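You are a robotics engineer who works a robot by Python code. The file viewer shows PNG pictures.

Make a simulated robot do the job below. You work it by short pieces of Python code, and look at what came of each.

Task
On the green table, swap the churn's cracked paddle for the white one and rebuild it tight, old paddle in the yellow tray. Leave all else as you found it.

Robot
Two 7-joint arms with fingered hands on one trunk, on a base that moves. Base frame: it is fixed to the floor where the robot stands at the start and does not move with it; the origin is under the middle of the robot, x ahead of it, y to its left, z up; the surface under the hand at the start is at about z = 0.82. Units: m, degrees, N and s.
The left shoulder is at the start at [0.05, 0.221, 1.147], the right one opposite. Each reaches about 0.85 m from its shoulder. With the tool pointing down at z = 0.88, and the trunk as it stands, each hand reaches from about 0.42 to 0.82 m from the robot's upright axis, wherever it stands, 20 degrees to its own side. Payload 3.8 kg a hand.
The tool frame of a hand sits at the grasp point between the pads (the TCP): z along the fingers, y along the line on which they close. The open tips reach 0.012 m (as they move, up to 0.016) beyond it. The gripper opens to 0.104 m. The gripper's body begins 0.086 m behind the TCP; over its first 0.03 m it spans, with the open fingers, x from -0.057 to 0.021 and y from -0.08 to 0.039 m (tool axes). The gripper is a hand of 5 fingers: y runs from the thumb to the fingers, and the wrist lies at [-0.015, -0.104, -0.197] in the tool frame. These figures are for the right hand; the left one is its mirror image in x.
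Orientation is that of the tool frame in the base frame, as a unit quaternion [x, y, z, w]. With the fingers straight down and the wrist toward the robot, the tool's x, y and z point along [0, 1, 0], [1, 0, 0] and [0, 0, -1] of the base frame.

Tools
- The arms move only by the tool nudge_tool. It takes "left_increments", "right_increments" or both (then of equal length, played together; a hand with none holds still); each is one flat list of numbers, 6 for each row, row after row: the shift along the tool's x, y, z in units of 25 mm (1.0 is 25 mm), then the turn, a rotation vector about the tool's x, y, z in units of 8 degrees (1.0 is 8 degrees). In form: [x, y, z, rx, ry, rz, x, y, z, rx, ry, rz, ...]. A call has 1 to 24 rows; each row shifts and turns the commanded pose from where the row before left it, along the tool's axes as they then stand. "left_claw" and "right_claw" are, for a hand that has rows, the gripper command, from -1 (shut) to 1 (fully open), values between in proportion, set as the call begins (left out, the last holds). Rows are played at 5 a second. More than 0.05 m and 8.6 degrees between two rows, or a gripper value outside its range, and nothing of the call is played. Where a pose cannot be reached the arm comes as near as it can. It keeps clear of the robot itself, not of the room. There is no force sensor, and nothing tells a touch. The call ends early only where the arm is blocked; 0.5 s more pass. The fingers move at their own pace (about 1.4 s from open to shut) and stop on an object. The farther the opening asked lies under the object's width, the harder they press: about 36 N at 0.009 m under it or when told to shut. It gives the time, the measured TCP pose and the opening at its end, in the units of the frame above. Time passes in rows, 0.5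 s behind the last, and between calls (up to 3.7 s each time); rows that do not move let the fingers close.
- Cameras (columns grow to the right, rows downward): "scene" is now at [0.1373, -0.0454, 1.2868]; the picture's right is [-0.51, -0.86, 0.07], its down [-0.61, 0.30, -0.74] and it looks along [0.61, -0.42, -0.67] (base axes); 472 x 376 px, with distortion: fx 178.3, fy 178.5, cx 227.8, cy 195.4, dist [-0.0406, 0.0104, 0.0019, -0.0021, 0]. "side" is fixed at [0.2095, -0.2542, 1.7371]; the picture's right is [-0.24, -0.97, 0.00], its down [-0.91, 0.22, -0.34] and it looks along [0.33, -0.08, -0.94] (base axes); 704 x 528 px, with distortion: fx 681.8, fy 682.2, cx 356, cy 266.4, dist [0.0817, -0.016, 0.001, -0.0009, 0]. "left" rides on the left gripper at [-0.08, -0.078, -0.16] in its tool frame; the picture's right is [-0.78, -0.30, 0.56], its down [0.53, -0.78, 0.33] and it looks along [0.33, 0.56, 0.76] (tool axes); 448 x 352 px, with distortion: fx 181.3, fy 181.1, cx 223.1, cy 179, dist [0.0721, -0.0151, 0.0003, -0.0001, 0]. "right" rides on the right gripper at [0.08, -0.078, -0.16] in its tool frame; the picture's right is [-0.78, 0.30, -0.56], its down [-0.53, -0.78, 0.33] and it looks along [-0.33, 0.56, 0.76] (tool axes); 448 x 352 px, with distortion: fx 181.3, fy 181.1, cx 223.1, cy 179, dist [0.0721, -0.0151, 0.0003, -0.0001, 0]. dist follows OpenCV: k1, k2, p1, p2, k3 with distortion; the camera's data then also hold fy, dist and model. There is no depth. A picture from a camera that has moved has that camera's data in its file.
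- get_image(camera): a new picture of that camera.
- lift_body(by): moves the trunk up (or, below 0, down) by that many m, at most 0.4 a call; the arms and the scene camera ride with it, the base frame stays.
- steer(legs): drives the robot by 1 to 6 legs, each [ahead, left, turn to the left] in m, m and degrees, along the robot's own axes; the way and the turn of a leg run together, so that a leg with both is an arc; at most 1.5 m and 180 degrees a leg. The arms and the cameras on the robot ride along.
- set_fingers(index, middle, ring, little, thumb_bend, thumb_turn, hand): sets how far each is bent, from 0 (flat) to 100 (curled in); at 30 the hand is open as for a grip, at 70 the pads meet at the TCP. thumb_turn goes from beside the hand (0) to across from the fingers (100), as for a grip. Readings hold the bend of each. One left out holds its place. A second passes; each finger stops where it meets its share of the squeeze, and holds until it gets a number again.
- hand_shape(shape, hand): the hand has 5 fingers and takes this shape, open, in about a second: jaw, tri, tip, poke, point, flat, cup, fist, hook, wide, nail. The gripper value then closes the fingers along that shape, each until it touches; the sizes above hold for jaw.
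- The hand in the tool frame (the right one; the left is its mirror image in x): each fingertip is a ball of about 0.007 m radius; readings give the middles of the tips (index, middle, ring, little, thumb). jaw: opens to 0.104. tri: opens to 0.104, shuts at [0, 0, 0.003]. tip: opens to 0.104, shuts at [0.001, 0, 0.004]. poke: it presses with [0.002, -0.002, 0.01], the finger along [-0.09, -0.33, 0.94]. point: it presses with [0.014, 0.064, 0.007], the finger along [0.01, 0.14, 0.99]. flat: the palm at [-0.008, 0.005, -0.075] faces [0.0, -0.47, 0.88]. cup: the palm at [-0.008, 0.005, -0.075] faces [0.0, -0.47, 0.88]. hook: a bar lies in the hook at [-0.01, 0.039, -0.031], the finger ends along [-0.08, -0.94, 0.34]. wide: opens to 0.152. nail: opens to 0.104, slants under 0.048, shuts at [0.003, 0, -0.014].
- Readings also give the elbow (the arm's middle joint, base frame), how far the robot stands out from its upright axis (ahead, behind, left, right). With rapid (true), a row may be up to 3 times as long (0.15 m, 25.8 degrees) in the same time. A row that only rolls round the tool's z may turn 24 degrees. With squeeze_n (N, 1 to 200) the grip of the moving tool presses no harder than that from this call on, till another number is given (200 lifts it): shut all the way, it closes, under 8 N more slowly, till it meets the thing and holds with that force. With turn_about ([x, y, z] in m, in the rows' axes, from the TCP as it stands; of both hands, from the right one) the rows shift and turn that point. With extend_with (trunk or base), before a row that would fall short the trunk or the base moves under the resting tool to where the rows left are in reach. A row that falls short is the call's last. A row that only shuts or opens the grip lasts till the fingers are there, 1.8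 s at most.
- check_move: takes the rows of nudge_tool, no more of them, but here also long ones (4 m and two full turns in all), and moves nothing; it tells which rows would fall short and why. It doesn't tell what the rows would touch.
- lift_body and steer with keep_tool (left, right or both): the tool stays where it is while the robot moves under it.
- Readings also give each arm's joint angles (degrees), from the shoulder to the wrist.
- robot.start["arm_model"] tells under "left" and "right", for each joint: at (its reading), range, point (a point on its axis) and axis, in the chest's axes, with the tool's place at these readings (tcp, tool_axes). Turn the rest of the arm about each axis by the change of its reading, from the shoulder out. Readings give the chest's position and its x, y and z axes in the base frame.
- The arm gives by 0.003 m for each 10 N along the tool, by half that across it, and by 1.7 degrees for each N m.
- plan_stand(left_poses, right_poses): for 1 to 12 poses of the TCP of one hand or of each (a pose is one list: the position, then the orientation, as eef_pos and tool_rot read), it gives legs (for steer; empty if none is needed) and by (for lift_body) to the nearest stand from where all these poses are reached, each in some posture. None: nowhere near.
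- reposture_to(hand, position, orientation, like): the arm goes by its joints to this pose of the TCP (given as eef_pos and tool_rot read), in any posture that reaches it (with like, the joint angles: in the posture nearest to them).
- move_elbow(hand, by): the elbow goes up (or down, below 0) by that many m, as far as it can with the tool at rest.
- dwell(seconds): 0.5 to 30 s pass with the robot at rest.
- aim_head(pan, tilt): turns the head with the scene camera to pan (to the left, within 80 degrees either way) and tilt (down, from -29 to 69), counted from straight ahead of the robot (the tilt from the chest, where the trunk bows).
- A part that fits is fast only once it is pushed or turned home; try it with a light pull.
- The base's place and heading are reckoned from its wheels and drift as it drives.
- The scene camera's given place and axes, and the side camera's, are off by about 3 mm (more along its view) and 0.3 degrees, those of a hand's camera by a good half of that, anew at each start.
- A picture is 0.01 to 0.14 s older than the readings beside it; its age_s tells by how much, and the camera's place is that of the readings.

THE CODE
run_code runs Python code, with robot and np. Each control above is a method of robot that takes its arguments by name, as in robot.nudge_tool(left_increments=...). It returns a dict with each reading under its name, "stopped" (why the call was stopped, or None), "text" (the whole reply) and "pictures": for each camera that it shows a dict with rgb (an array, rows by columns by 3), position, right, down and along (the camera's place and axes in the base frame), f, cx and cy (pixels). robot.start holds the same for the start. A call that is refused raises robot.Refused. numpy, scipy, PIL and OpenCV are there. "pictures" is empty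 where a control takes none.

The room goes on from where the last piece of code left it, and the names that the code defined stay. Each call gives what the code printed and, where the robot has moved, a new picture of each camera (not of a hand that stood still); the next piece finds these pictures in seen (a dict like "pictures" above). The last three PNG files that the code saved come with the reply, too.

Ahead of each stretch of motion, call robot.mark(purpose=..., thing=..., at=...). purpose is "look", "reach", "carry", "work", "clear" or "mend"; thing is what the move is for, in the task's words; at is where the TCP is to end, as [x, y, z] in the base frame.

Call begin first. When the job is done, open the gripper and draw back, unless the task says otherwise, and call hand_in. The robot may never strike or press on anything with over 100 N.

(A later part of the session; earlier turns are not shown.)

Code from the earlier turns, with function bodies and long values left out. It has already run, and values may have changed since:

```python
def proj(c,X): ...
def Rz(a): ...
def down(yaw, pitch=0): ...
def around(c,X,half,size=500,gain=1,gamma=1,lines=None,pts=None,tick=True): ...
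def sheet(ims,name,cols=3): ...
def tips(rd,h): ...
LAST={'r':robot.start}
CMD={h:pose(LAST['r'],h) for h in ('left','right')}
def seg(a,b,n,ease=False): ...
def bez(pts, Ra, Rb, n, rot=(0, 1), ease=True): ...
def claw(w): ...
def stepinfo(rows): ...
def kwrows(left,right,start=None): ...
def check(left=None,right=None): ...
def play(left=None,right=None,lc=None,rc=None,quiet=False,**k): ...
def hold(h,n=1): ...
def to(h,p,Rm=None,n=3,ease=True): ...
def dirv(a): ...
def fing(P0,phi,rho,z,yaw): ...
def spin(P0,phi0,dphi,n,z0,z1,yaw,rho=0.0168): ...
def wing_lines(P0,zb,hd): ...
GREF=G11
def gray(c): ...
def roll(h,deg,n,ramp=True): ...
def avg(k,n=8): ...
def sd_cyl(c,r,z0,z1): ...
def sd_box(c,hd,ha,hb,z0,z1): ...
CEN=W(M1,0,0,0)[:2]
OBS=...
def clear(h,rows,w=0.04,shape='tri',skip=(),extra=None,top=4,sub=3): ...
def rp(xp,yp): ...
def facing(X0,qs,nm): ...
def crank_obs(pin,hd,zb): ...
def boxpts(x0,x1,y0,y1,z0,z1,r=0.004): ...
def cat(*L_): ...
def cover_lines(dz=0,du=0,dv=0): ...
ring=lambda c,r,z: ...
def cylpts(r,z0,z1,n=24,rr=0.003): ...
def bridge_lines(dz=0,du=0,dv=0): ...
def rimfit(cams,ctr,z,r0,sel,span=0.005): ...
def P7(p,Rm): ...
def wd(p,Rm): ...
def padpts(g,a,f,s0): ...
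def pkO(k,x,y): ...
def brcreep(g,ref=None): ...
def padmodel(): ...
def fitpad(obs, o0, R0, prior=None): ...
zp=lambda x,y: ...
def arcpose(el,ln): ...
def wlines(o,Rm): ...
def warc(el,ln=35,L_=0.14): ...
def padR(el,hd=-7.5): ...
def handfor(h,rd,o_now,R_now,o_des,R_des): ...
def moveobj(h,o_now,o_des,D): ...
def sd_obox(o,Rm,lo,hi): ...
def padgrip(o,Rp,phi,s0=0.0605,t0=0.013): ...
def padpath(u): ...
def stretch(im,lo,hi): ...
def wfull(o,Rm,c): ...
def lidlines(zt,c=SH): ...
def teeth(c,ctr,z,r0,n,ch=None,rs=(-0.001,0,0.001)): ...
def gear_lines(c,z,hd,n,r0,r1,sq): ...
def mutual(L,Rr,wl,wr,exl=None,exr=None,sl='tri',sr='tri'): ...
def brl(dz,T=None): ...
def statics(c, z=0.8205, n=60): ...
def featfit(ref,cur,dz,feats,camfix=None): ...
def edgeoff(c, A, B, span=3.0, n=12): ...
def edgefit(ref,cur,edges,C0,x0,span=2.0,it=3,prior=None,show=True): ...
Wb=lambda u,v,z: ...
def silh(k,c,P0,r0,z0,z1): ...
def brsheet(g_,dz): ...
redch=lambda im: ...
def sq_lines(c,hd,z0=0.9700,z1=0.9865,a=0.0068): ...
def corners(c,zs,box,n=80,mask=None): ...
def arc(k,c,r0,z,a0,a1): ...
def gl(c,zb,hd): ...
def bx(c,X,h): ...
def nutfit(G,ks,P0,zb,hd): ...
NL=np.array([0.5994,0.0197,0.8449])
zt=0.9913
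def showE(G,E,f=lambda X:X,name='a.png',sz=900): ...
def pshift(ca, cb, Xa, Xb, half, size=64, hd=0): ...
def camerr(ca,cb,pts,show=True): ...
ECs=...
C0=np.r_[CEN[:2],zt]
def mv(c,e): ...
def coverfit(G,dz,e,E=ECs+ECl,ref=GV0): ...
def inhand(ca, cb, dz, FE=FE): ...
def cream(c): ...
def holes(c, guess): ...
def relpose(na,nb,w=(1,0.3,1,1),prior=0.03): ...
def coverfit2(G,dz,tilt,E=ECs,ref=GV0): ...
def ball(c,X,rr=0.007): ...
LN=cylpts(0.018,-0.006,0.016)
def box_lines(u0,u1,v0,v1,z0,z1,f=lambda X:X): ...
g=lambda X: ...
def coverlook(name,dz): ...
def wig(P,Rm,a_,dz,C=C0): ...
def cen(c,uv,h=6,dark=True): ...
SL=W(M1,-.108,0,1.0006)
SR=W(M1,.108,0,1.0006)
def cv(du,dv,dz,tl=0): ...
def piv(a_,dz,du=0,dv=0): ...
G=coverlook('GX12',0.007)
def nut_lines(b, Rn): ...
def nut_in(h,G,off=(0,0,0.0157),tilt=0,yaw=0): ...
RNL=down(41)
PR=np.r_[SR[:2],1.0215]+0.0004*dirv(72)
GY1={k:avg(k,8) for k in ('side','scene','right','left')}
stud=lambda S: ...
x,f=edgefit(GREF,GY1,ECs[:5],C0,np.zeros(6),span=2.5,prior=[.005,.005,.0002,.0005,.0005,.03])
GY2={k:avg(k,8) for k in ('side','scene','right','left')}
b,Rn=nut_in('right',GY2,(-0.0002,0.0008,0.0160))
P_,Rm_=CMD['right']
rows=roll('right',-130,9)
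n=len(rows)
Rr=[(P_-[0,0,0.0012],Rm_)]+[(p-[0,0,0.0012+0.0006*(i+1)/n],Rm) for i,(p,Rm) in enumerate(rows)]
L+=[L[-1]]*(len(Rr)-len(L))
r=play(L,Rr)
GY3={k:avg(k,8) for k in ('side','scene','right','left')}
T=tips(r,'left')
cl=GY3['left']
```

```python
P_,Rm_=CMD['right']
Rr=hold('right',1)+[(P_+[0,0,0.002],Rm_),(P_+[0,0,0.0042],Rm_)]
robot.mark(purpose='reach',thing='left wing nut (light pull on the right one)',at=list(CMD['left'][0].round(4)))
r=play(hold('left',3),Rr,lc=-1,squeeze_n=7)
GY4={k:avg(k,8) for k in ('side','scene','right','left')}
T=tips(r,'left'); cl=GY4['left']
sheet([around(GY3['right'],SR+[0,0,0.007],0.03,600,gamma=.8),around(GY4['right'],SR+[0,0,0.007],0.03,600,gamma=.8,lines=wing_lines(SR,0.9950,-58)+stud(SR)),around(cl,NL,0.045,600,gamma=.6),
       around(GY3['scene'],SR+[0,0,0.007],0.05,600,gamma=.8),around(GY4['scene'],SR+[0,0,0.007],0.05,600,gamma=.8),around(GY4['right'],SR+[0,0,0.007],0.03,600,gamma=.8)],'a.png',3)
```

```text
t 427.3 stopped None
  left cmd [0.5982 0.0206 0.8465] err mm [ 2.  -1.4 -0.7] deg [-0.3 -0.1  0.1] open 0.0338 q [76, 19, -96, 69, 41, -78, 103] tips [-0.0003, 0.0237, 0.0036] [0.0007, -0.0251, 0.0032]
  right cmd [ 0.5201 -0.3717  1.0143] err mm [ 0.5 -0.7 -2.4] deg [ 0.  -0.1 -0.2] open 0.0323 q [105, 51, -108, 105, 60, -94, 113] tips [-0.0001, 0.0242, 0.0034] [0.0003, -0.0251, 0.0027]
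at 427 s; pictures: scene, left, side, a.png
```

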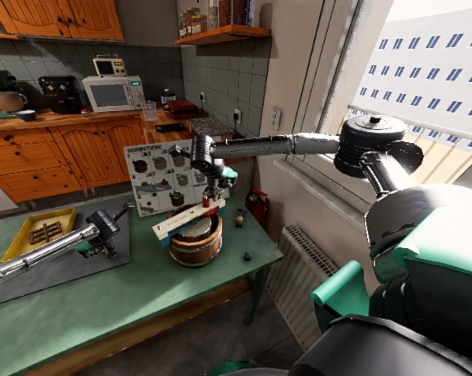

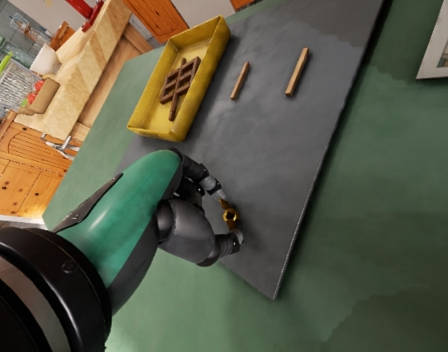

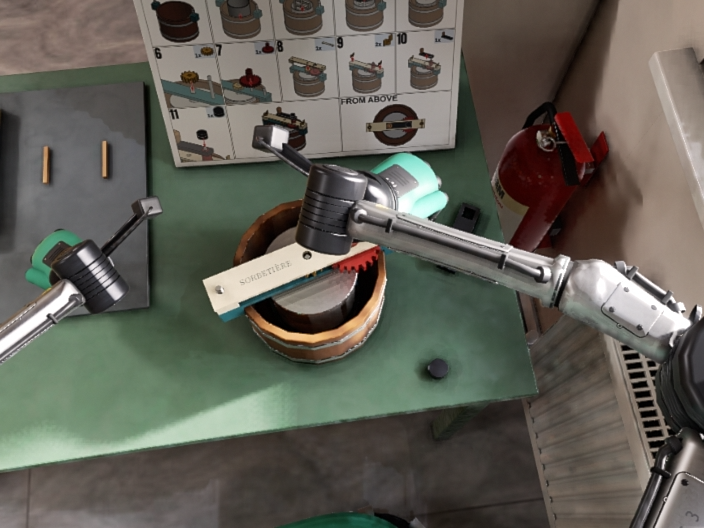

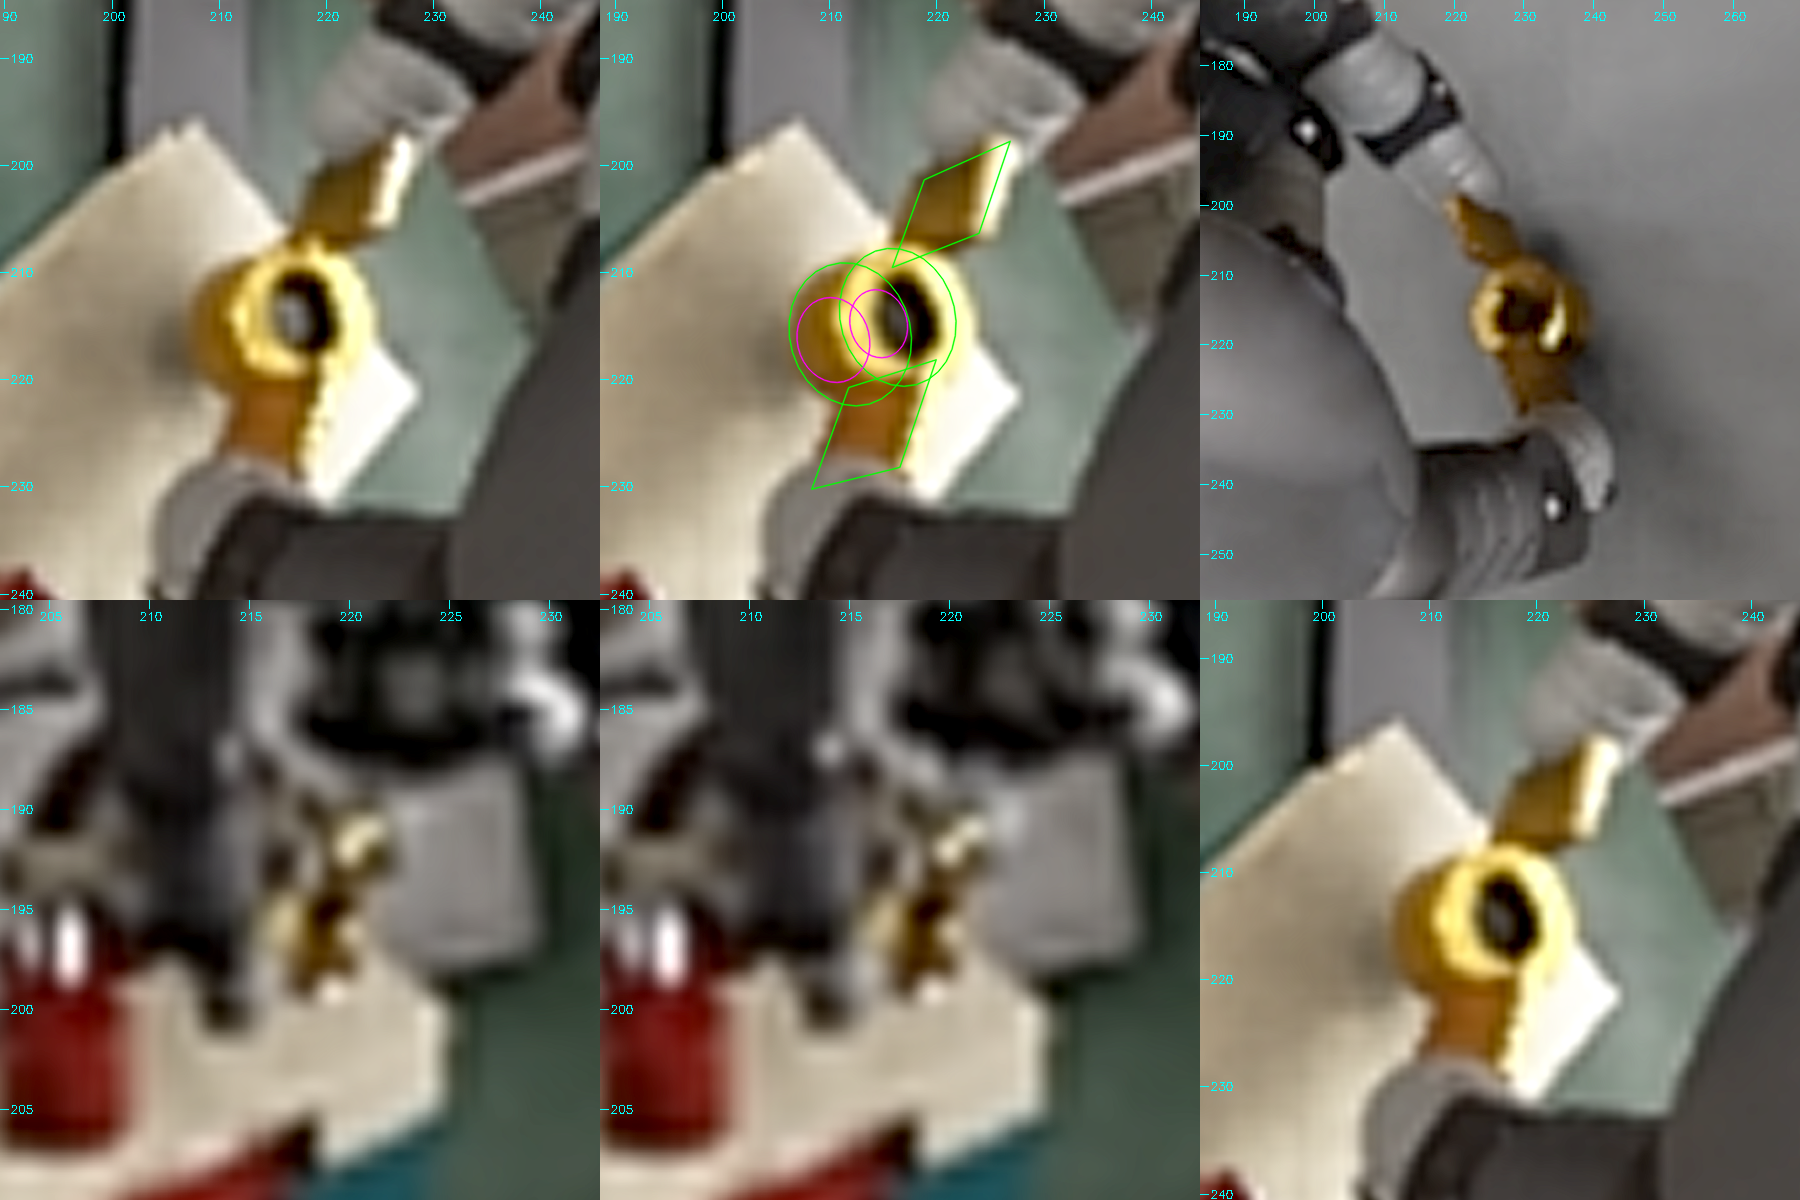

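```python
TIP=np.array([0.0002,0.0290,0.0040]); OBS.pop('nutL',None)
P_,Rm_=CMD['right']; ZB=0.9913+0.0150
st=fing(SR,22,0.0175,ZB,50)
Rr=[(P_+[0,0,-0.002]+0.001*Rm_[:,1],Rm_),(P_+[0,0,0.002]+0.002*Rm_[:,1],Rm_)]
top=(st[0]+[0,0,0.021],st[1])
Rr+=bez([Rr[-1][0],Rr[-1][0]+[0,0,0.022],top[0]+[0.008,0.012,0.002],top[0]],Rm_,st[1],8,rot=(0.1,1))
Rr+=seg(top,st,3,True)
OBS['nutRs']=sd_box(SR,-58,0.018,0.0022,0.999,1.0155); OBS['nutRh']=sd_cyl(SR,0.0075,0.995,1.0045)
clear('right',Rr[1:],0.044,'tip',top=5)
Rr+=spin(SR,22,-200,10,ZB,ZB-0.0005,50)
clear('right',Rr[12:],0.044,'tip',skip=('nutRs',),top=5)
p0,R0=CMD['left']; PLn=np.r_[SL[:2],1.0225]+[-0.0008,0.0006,0]
L=bez([p0,p0+[0,0,0.09],p0+[-0.03,-0.04,0.23],PLn+[0.01,0.03,0.05],PLn+[0,0,0.025],PLn],R0,down(10),16,rot=(0.15,0.85)); L+=[L[-1]]*(len(Rr)-len(L))
clear('left',L,0.034,'tip',extra=LN,skip=('mat','floor'),top=4); mutual(L,Rr,0.034,0.044,exl=LN,sl='tip',sr='tip'); check(L,Rr)
```

```text
right clear: [('nutRs', 0, 'thumb', 0.3), ('nutRh', 2, 'finger', 11.0), ('hub', 6, 'thumb', 0.0), ('studR', 7, 'finger', 11.0), ('cover', 8, 'finger', 11.0)]
right clear: [('nutRh', 0, 'finger', 1.7), ('studR', 6, 'finger', 1.7), ('cover', 8, 'finger', 10.0), ('gear', 23, 'finger', 0.0), ('hub', 26, 'finger', 10.0)]
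left clear: [('studL', 7, 'LOAD', 15.0), ('cover', 15, 'LOAD', 15.0), ('bridge', 39, 'LOAD', 15.0), ('lugL', 47, 'LOAD', 15.0)]
mutual mm [153, 146, 132, 117, 108, 105, 107, 113, 121, 131, 114, 103, 97, 99, 102, 106, 111, 114, 115, 114, 112, 108, 103]
{'left_increments': (23, np.float64(34.9), np.float64(2.8)), 'right_increments': (23, np.float64(8.6), np.float64(15.0))}
every row is in reach
left fingertips at the last pose, as now bent (base frame): [[0.504, -0.154, 1.018], [0.478, -0.149, 1.08], [0.472, -0.134, 1.087], [0.469, -0.123, 1.092], [0.457, -0.163, 1.019]]
right fingertips at the last pose, as now bent (base frame): [[0.499, -0.375, 1.006], [0.488, -0.401, 1.069], [0.499, -0.413, 1.075], [0.508, -0.422, 1.081], [0.467, -0.412, 1.007]]
at 427 s; pictures: scene, side
```

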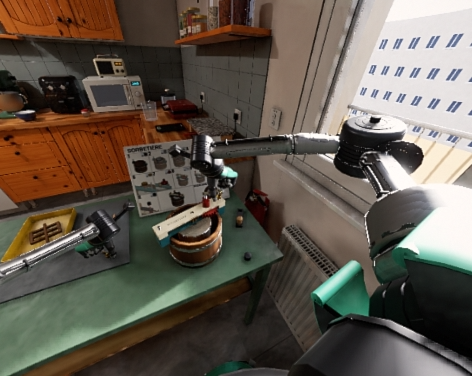

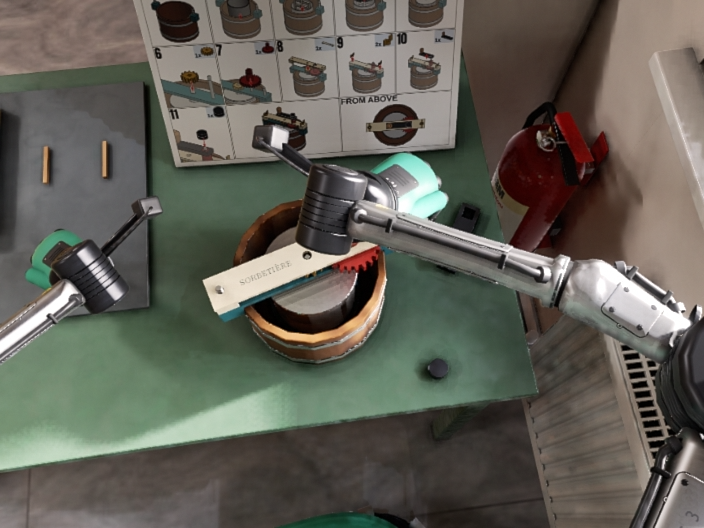

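```python
robot.mark(purpose='carry',thing='left wing nut to its stud; right wing nut spun down',at=list(PLn.round(4)))
r=play(L,Rr,rc=claw(0.044))
GY5={k:avg(k,8) for k in ('side','scene','right','left')}; G=GY5
b,Rn=nut_in('left',G,(0.0,0.0,0.0163)); print(b.round(4),SL.round(4))
sheet([around(G['left'],SL+[0,0,0.007],0.03,600,gamma=.8,lines=nut_lines(b,Rn)+stud(SL)),around(G['right'],SL+[0,0,0.007],0.035,600,gamma=.8,lines=nut_lines(b,Rn)+stud(SL)),around(G['right'],SR+[0,0,0.007],0.035,600,gamma=.8,lines=wing_lines(SR,0.9945,-210)),
       around(G['left'],SL+[0,0,0.007],0.03,600,gamma=.8),around(G['right'],SL+[0,0,0.007],0.035,600,gamma=.8),around(G['scene'],SL+[0,0,0.007],0.04,600,gamma=.8,lines=nut_lines(b,Rn)+stud(SL))],'a.png',3)
```

```text
Traceback (most recent call last):
  File "code260", line 2, in <module>
    r=play(L,Rr,rc=claw(0.044))
  File "code14", line 45, in play
    r=robot.nudge_tool(**kw,**k); LAST['r']=r
Refused: row 4 steps farther than a row can; nothing moved
at 427 s; pictures: scene, side
```

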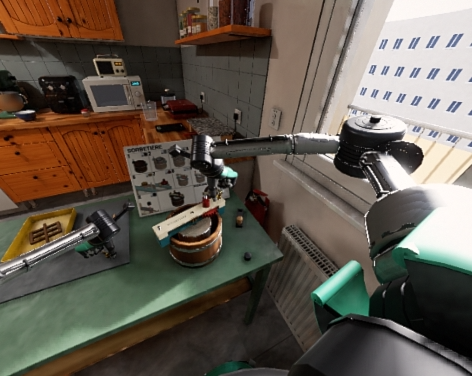

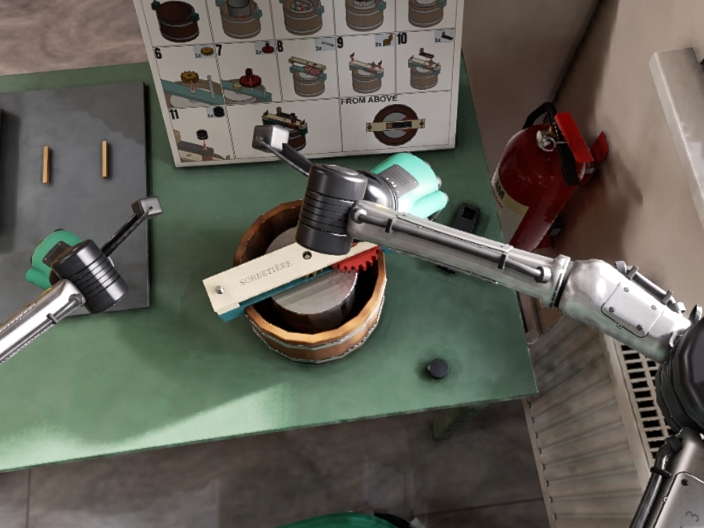

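```python
Rr=[(P_+[0,0,-0.002]+0.001*Rm_[:,1],Rm_),(P_+[0,0,0.002]+0.002*Rm_[:,1],Rm_)]
q0=Rr[-1][0]
Rr+=bez([q0,q0+[0,0,0.03],top[0]+[0.012,0.018,0.004],top[0]],Rm_,st[1],13,ease=False)
Rr+=seg(top,st,3,True)
clear('right',Rr[1:],0.044,'tip',top=5)
Rr+=spin(SR,22,-120,6,ZB,ZB-0.0003,50)
L=L[:16]; L+=[L[-1]]*(len(Rr)-len(L))
mutual(L,Rr,0.034,0.044,exl=LN,sl='tip',sr='tip'); print({k:stepinfo(v) for k,v in kwrows(L,Rr).items()})
r=play(L,Rr,rc=claw(0.044))
GY5={k:avg(k,8) for k in ('side','scene','right','left')}; G=GY5
b,Rn=nut_in('left',G,(0.0,0.0,0.0163)); print(b.round(4),SL.round(4))
sheet([around(G['left'],SL+[0,0,0.007],0.03,600,gamma=.8,lines=nut_lines(b,Rn)+stud(SL)),around(G['right'],SL+[0,0,0.007],0.035,600,gamma=.8,lines=nut_lines(b,Rn)+stud(SL)),around(G['right'],SR+[0,0,0.007],0.035,600,gamma=.8,lines=wing_lines(SR,0.9945,-130)),
       around(G['left'],SL+[0,0,0.007],0.03,600,gamma=.8),around(G['right'],SL+[0,0,0.007],0.035,600,gamma=.8),around(G['scene'],SL+[0,0,0.007],0.04,600,gamma=.8,lines=nut_lines(b,Rn)+stud(SL))],'a.png',3)
```

```text
right clear: [('nutRs', 0, 'thumb', 0.3), ('nutRh', 2, 'finger', 16.0), ('hub', 6, 'thumb', 0.0), ('studR', 7, 'finger', 16.0), ('cover', 8, 'finger', 16.0)]
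mutual mm [153, 146, 132, 116, 96, 78, 61, 48, 39, 33, 33, 40, 53, 70, 89, 89, 89, 89, 95, 101, 106, 111, 114, 115]
{'left_increments': (24, np.float64(34.9), np.float64(2.8)), 'right_increments': (24, np.float64(8.6), np.float64(8.3))}
t 432.4 stopped None
  left cmd [ 0.4812 -0.1585  1.0225] err mm [1.  1.7 0.3] deg [-0.2  0.1 -0.2] open 0.0336 q [90, 14, -89, 99, 50, -93, 94] tips [-0.0003, 0.0237, 0.0036] [0.0007, -0.0251, 0.0032]
  right cmd [ 0.4991 -0.4107  1.01  ] err mm [-0.3  1.3 -0.1] deg [-0.1 -0.3 -0.5] open 0.0455 q [100, 76, -101, 98, 111, -52, -35] tips [0.0001, 0.0297, 0.0025] [0.0005, -0.0307, 0.0032]
[ 0.4822 -0.1569  1.0065] [ 0.482  -0.1591  1.0006]
at 432 s; pictures: scene, right, left, side, a.png
```

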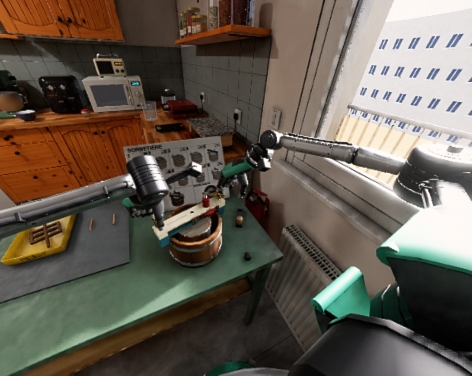

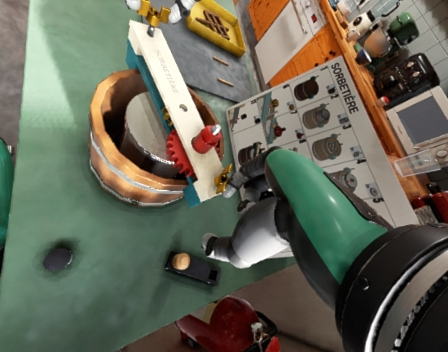

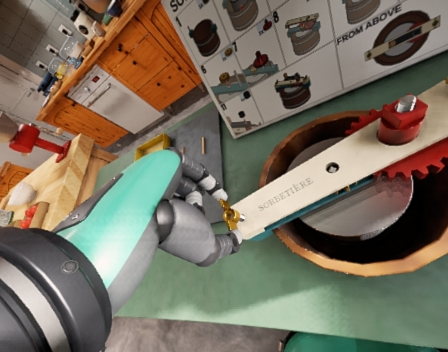

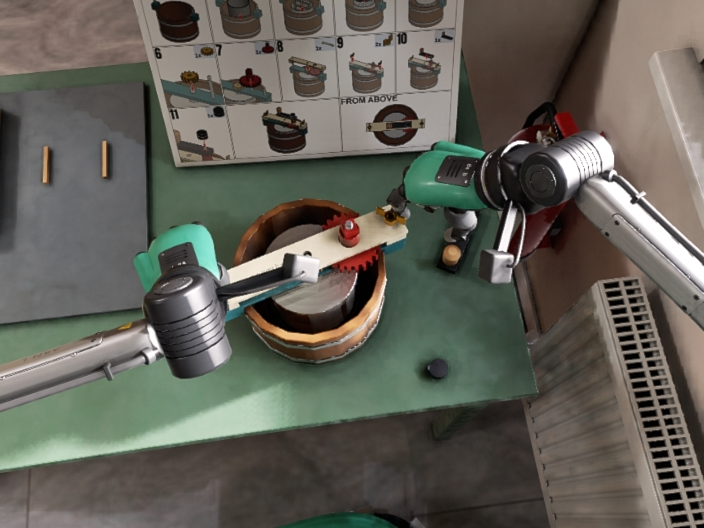

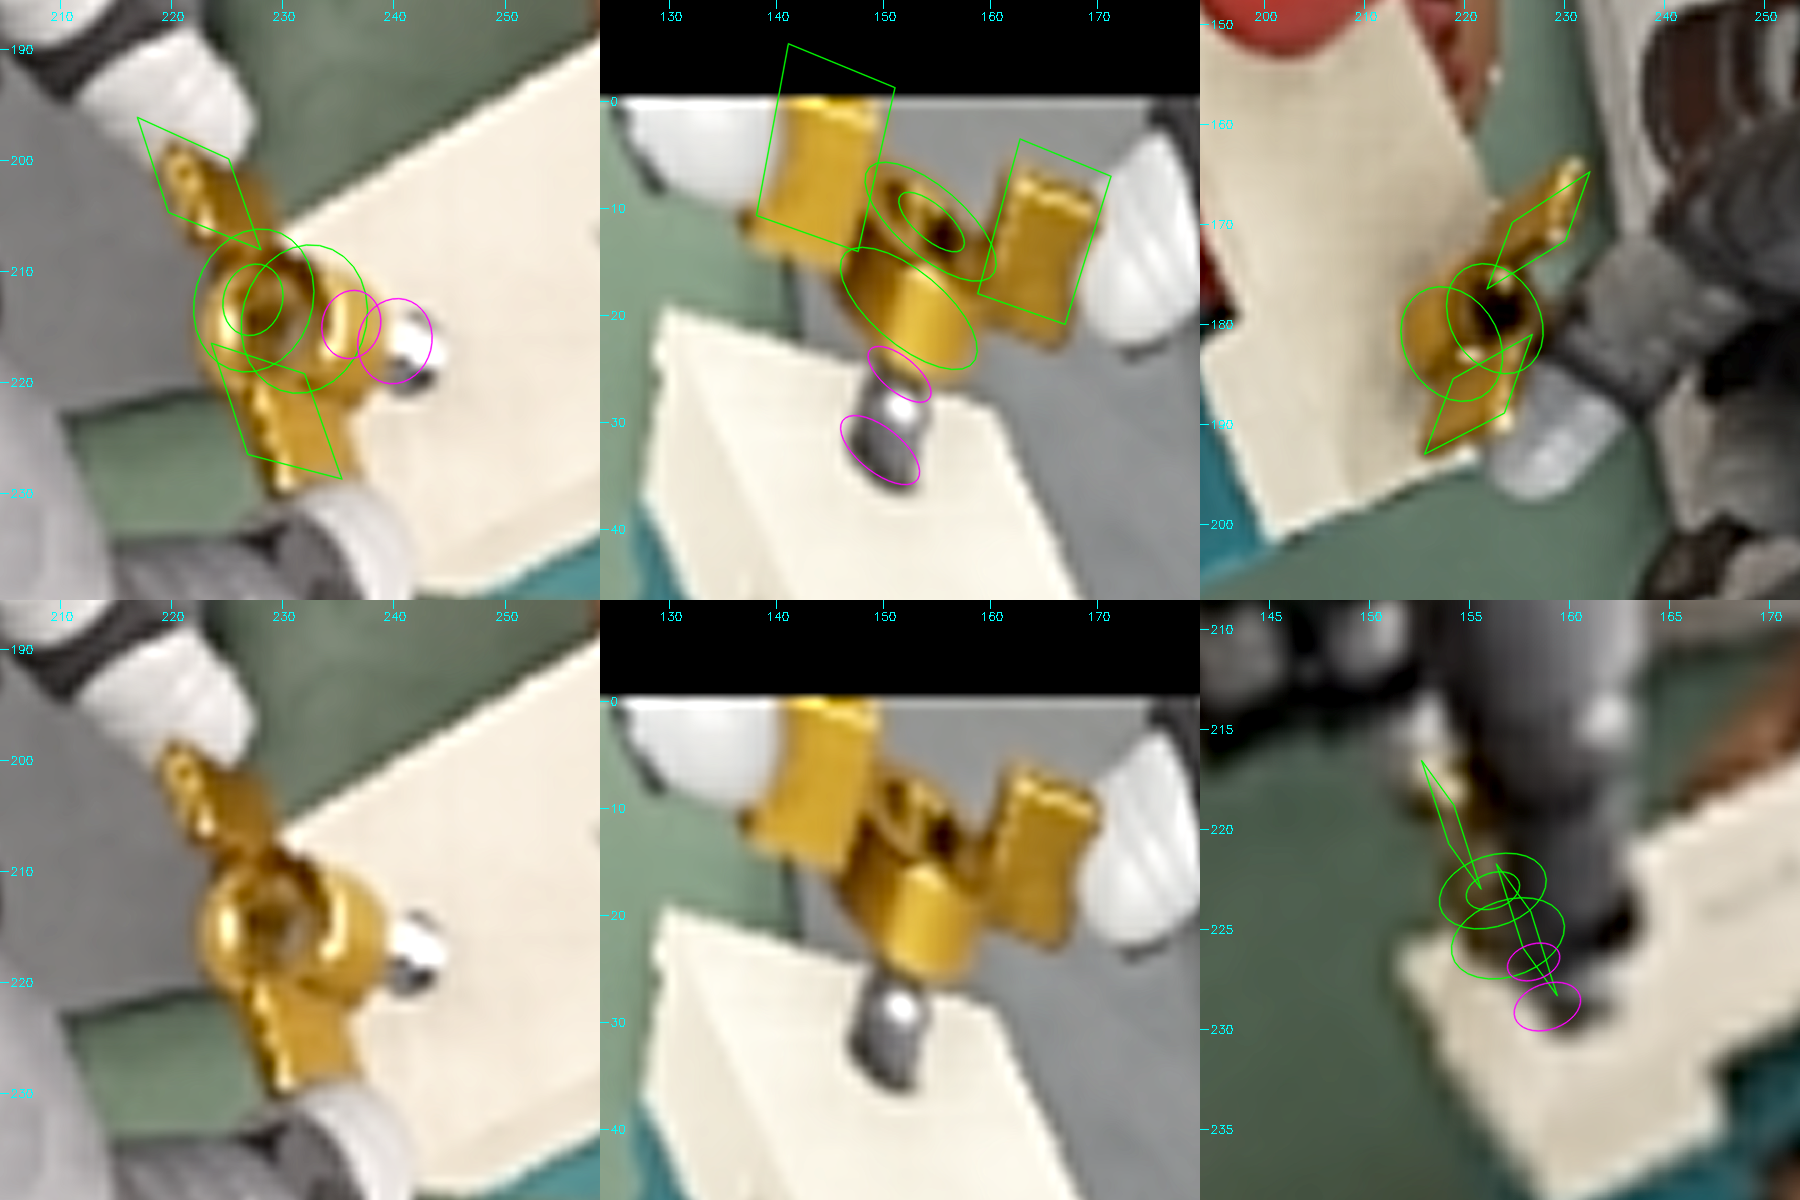

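```python
def jac(c,X): return np.stack([(proj(c,X+d*1e-3)[0]-proj(c,X)[0]) for d in np.eye(3)],1)
J=np.r_[jac(G['left'],b),jac(G['right'],b)]; print(J.round(2))
d=np.linalg.lstsq(J,[0.3,0.5,-0.6,0.7],rcond=None)[0]; print(d.round(2),(J@d).round(2)); print('nut-stud mm',((b-SL)*1000+d).round(2))
```

```text
[[-0.16 -0.74 -0.46]
 [-0.85  0.27 -0.17]
 [ 0.83 -0.18  0.21]
 [ 0.38 -0.66 -0.82]]
[-0.23  0.46 -1.32] [ 0.31  0.55 -0.55  0.7 ]
nut-stud mm [-0.03  2.68  4.58]
at 432 s; pictures: none, as the robot has not moved
```

```python
TIP=np.array([0.0002,0.0297,0.0035]); phR=-98; zR=ZB-0.0003
Rr=spin(SR,phR,-400,19,zR,zR-0.0012,50); phR-=400; zR-=0.0012
L=to('left',CMD['left'][0]+[0,-0.0024,-0.0026],None,3); L+=[L[-1]]*(len(Rr)-len(L))
robot.mark(purpose='work',thing='right wing nut (left one centred on its stud)',at=list(Rr[-1][0].round(4)))
r=play(L,Rr)
GY6={k:avg(k,8) for k in ('side','scene','right','left')}; G=GY6
b,Rn=nut_in('left',G,(0.0,0.0,0.0170)); print(b.round(4),SL.round(4))
sheet([around(G['left'],SL+[0,0,0.007],0.03,600,gamma=.8,lines=nut_lines(b,Rn)+stud(SL)),around(G['right'],SL+[0,0,0.007],0.035,600,gamma=.8,lines=nut_lines(b,Rn)+stud(SL)),around(G['right'],SR+[0,0,0.007],0.035,600,gamma=.8,lines=wing_lines(SR,0.9935,phR-28)),
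       around(G['left'],SL+[0,0,0.007],0.03,600,gamma=.8),around(G['right'],SL+[0,0,0.007],0.035,600,gamma=.8),around(G['side'],SR+[0,0,0.007],0.03,600,gamma=.8,lines=wing_lines(SR,0.9935,phR-28))],'a.png',3)
```

```text
t 436.7 stopped None
  left cmd [ 0.4812 -0.1609  1.0199] err mm [-1.4  1.8 -0.8] deg [-0.2 -0.1 -0.2] open 0.0336 q [90, 13, -90, 98, 50, -93, 94] tips [-0.0003, 0.0237, 0.0036] [0.0007, -0.0251, 0.0032]
  right cmd [ 0.4885 -0.4058  1.0083] err mm [-1.5  0.1 -0.4] deg [-0.1 -0.3 -0.2] open 0.0429 q [100, 78, -102, 101, 110, -52, -34] tips [-0.0008, 0.0276, 0.0041] [0.0005, -0.0307, 0.0032]
[ 0.4798 -0.1592  1.0021] [ 0.482  -0.1591  1.0006]
at 437 s; pictures: scene, right, side, a.png
```

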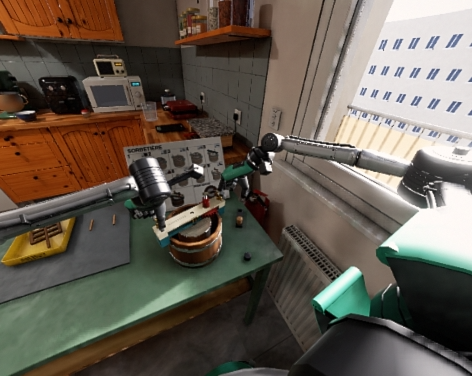

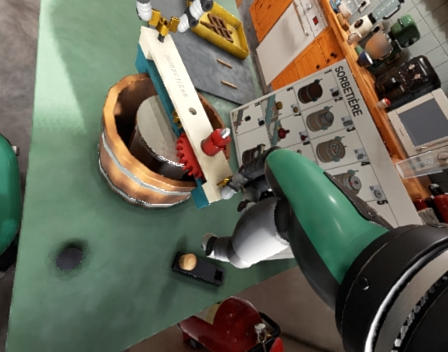

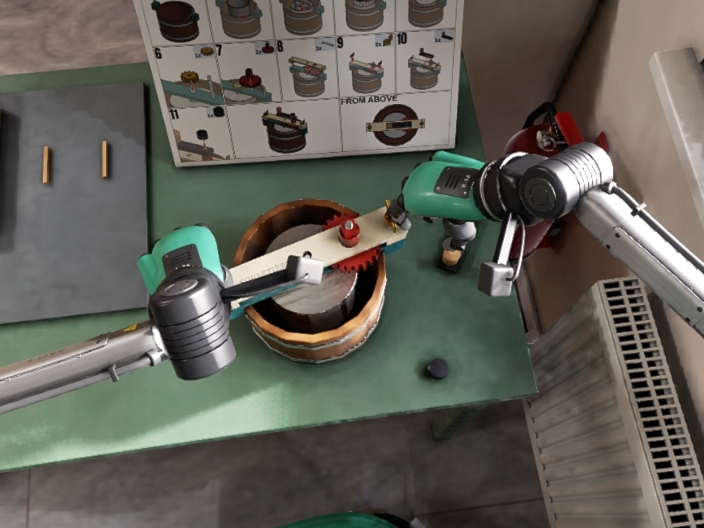

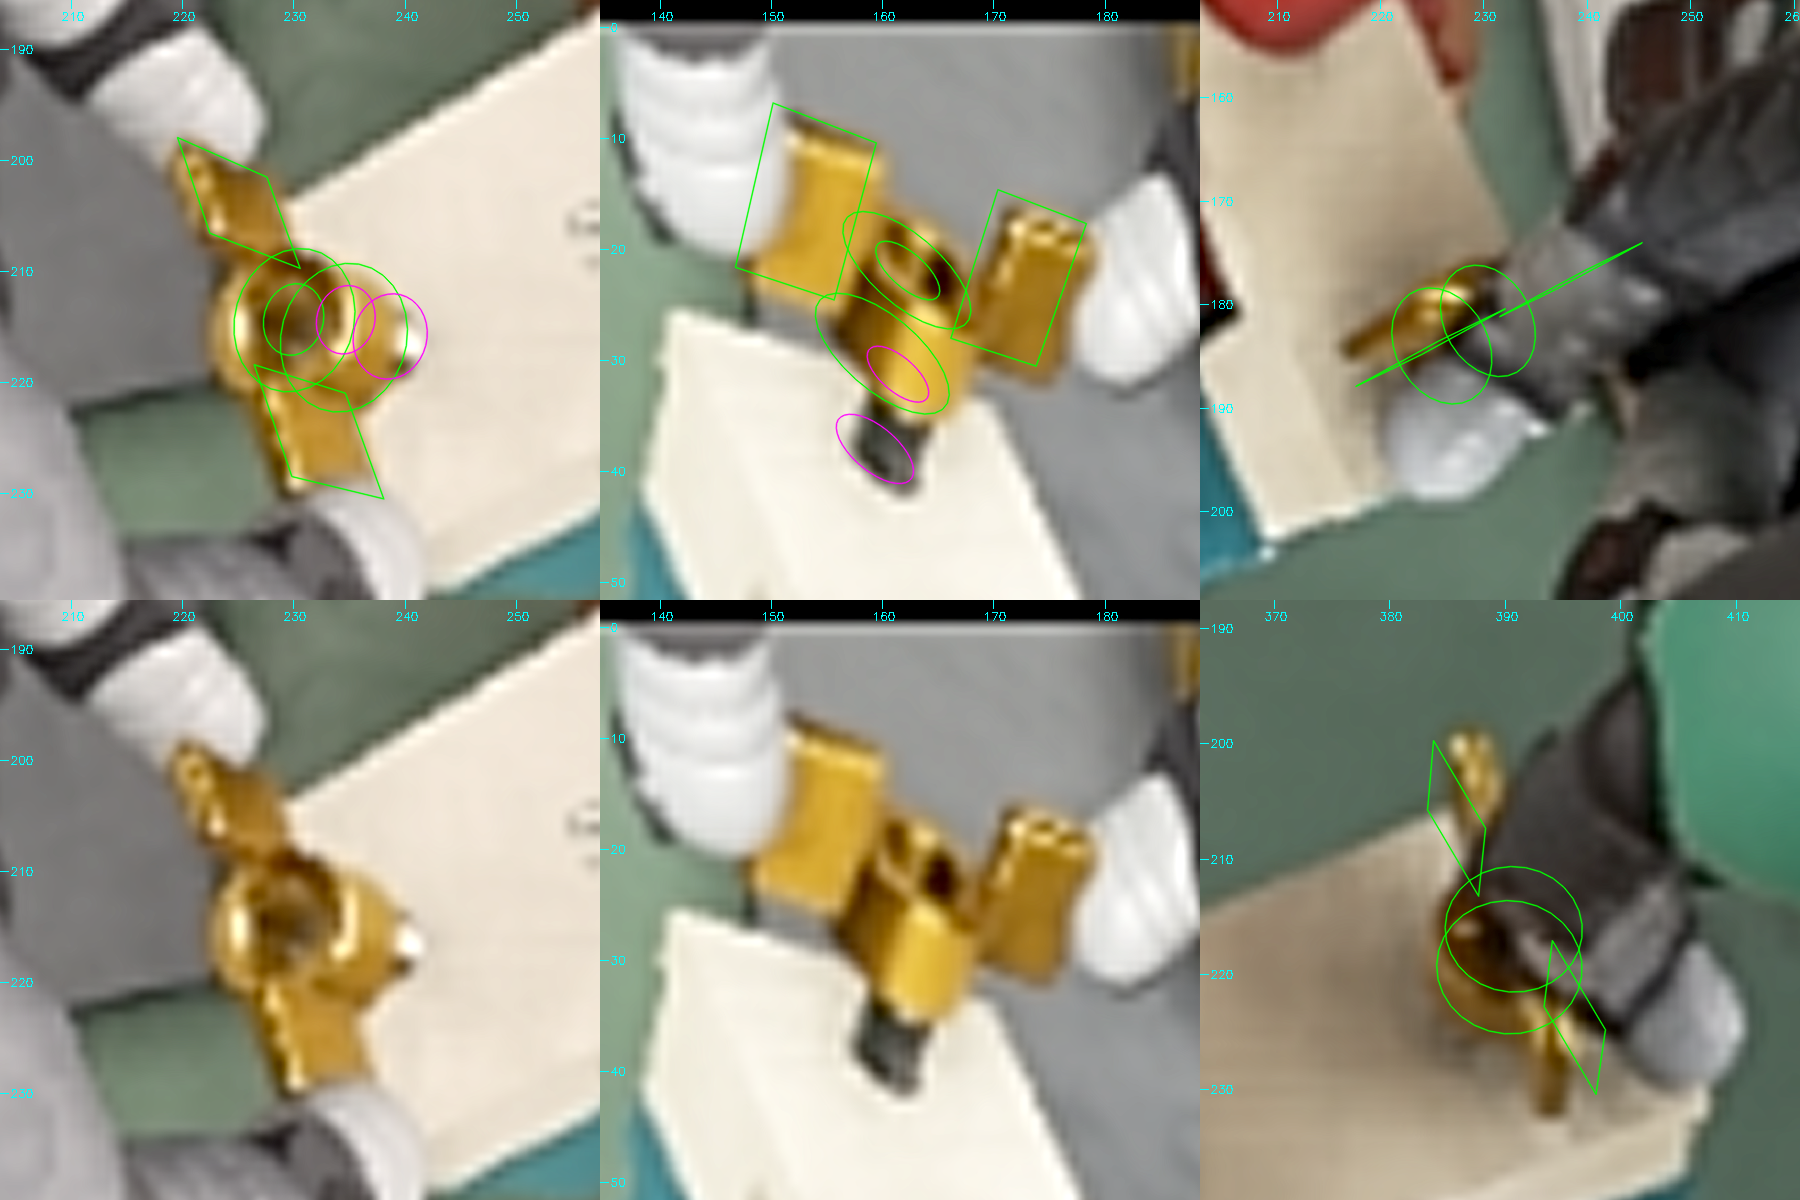

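```python
J=np.r_[jac(G['left'],b),jac(G['right'],b)]
d=np.linalg.lstsq(J,[-0.8,-0.2,0.6,0.2],rcond=None)[0]; print(d.round(2),(J@d).round(2)); print('nut-stud mm',((b-SL)*1000+d).round(2))
P_,Rm_=CMD['left']
rows=[(P_,Rz(a_)@Rm_) for a_ in np.linspace(0,-140,8)]
clear('left',[(p-[0,0,0.008],Rm) for p,Rm in rows],0.034,'tip',skip=('studL',),top=3); check(rows[1:],None)
```

```text
[ 1.09  1.4  -0.92] [-0.81 -0.39  0.39  0.19]
nut-stud mm [-1.06  1.32  0.58]
left clear: [('cover', 10, 'finger', 1.3), ('bridge', 33, 'finger', 1.3), ('lugL', 41, 'finger', 1.3)]
{'left_increments': (7, np.float64(0.0), np.float64(20.0))}
every row is in reach
left fingertips at the last pose, as now bent (base frame): [[0.466, -0.178, 1.015], [0.489, -0.165, 1.077], [0.503, -0.173, 1.084], [0.513, -0.18, 1.089], [0.497, -0.141, 1.016]]
at 437 s; pictures: scene, side
```

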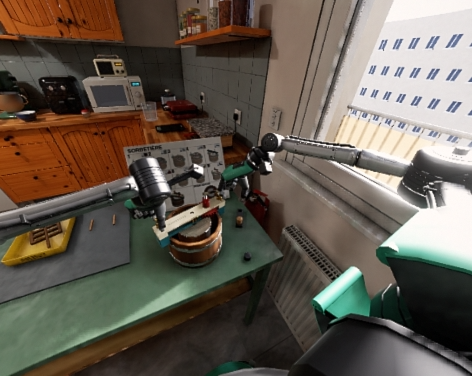

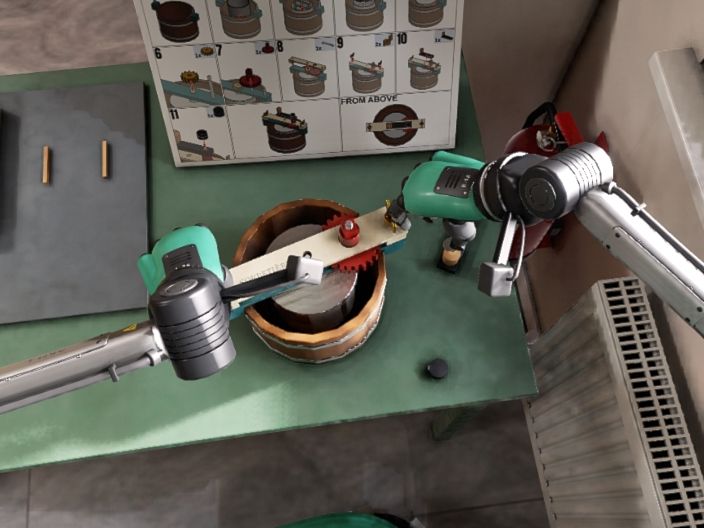

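```python
L=[(P_+np.array(v)*1e-3,Rm_) for v in ((0.5,-0.8,0),(0.5,-0.8,-1),(0.5,-0.6,-2),(0.3,-0.5,-3),(0.6,-0.7,-4),(0.5,-0.6,-5),(0.5,-0.6,-6.3),(0.5,-0.6,-7.6))]
Rr=spin(SR,phR,-165,8,zR,zR-0.0005,50,rho=0.0172); phR-=165; zR-=0.0005
robot.mark(purpose='carry',thing='left wing nut onto its stud',at=list(L[-1][0].round(4)))
r=play(L,Rr)
GY7={k:avg(k,8) for k in ('side','scene','right','left')}; G=GY7
b,Rn=nut_in('left',G,(0.0,0.0,0.0170)); print(b.round(4),SL.round(4))
sheet([around(G['left'],SL+[0,0,0.007],0.03,600,gamma=.8,lines=wing_lines(SL,0.9956,10)+stud(SL)),around(G['right'],SL+[0,0,0.007],0.035,600,gamma=.8,lines=wing_lines(SL,0.9956,10)+stud(SL)),around(G['right'],SR+[0,0,0.007],0.035,600,gamma=.8,lines=wing_lines(SR,0.9930,phR-32)),
       around(G['left'],SL+[0,0,0.007],0.03,600,gamma=.8),around(G['right'],SL+[0,0,0.007],0.035,600,gamma=.8),around(G['side'],SR+[0,0,0.007],0.03,600,gamma=.8,lines=wing_lines(SR,0.9930,phR-32))],'a.png',3)
```

```text
t 439.4 stopped None
  left cmd [ 0.4817 -0.1615  1.0123] err mm [-0.6 -0.6  2.8] deg [-0.4 -0.3 -0. ] open 0.0345 q [90, 13, -90, 98, 49, -92, 94] tips [-0.0003, 0.0237, 0.0036] [0.0007, -0.0251, 0.0032]
  right cmd [ 0.5104 -0.3802  1.0078] err mm [-2.3 -0.  -1.6] deg [-0.  -0.1  0. ] open 0.0454 q [98, 72, -101, 98, 109, -50, -32] tips [-0.0008, 0.0292, 0.0037] [0.0005, -0.0307, 0.0032]
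[ 0.4812 -0.1622  0.9981] [ 0.482  -0.1591  1.0006]
at 439 s; pictures: scene, right, left, side, a.png
```

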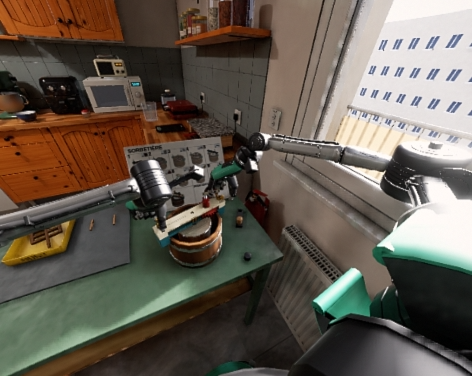

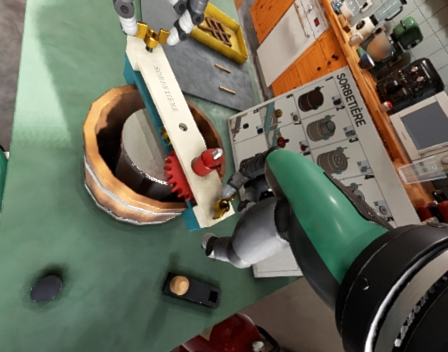

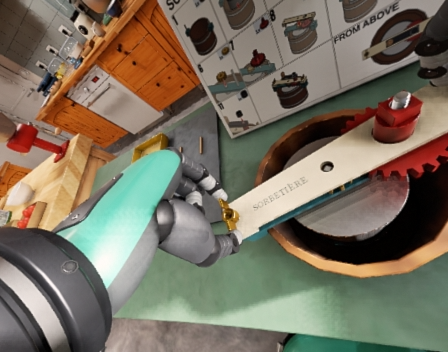

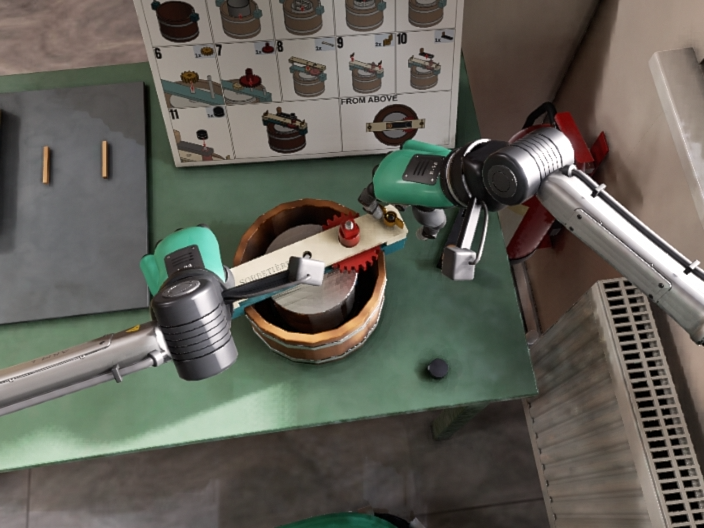

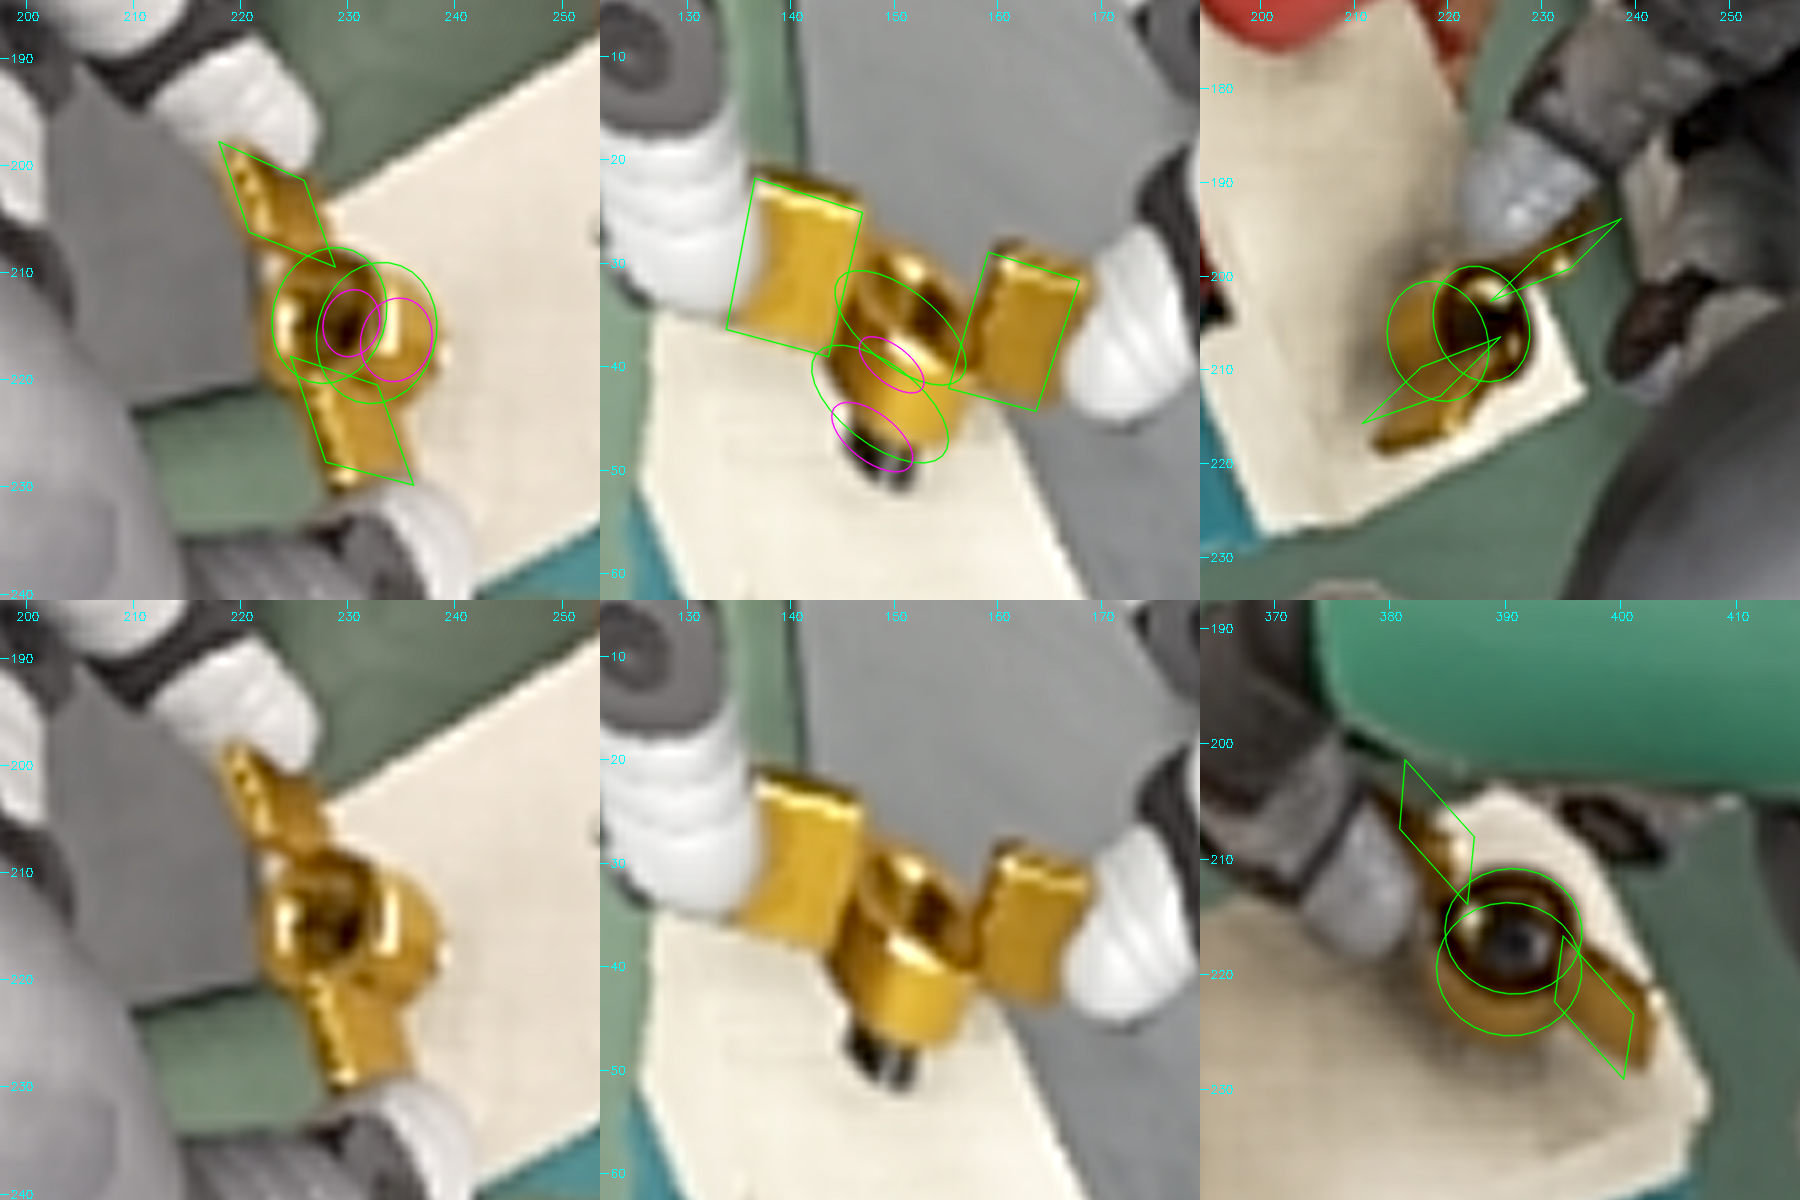

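```python
P_,Rm_=CMD['left']
L=[(P_+np.array(v)*1e-3,Rm_) for v in ((0,0,2.5),(0.3,0.4,4.6),(1.3,1.6,4.8),(1.3,1.6,3.8),(1.6,1.9,3.0),(1.0,1.9,2.3),(1.1,1.2,1.6),(1.5,1.5,0.8),(1.3,1.6,0),(1.3,1.6,-0.8))]
Rr=spin(SR,phR,-210,10,zR,zR-0.0006,50,rho=0.0172); phR-=210; zR-=0.0006
robot.mark(purpose='mend',thing='left wing nut onto its stud',at=list(L[-1][0].round(4)))
r=play(L,Rr)
def nutlook(name,hdL,zL,hdR,zRn):
    G={k:avg(k,8) for k in ('side','scene','right','left')}; globals()[name]=G
    def A_(k,S,h,ln):
        try: return around(G[k],S+[0,0,0.005],h,600,gamma=.8,lines=ln)
        except Exception: return np.zeros((600,600,3),np.uint8)
    lL=wing_lines(SL,zL,hdL)+stud(SL); lR=wing_lines(SR,zRn,hdR)
    sheet([A_('left',SL,0.03,lL),A_('right',SL,0.035,lL),A_('right',SR,0.035,lR),A_('left',SL,0.03,None),A_('side',SL,0.03,lL),A_('side',SR,0.03,lR)],'a.png',3); return G
G=nutlook('GY8',10,0.9956,phR-32,0.9922)
```

```text
t 441.8 stopped None
  left cmd [ 0.483  -0.1599  1.0115] err mm [-0.1  0.4 -0.5] deg [-0.4 -0.1 -0. ] open 0.0342 q [90, 13, -90, 98, 50, -92, 94] tips [-0.0003, 0.0234, 0.0038] [0.0007, -0.0251, 0.0032]
  right cmd [ 0.4857 -0.4024  1.0072] err mm [ 1.2  0.3 -0.2] deg [ 0.1 -0.4 -0.2] open 0.0419 q [102, 78, -105, 102, 110, -51, -34] tips [-0.0009, 0.0273, 0.0033] [0.0005, -0.0307, 0.0032]
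at 442 s; pictures: scene, right, left, side, a.png
```

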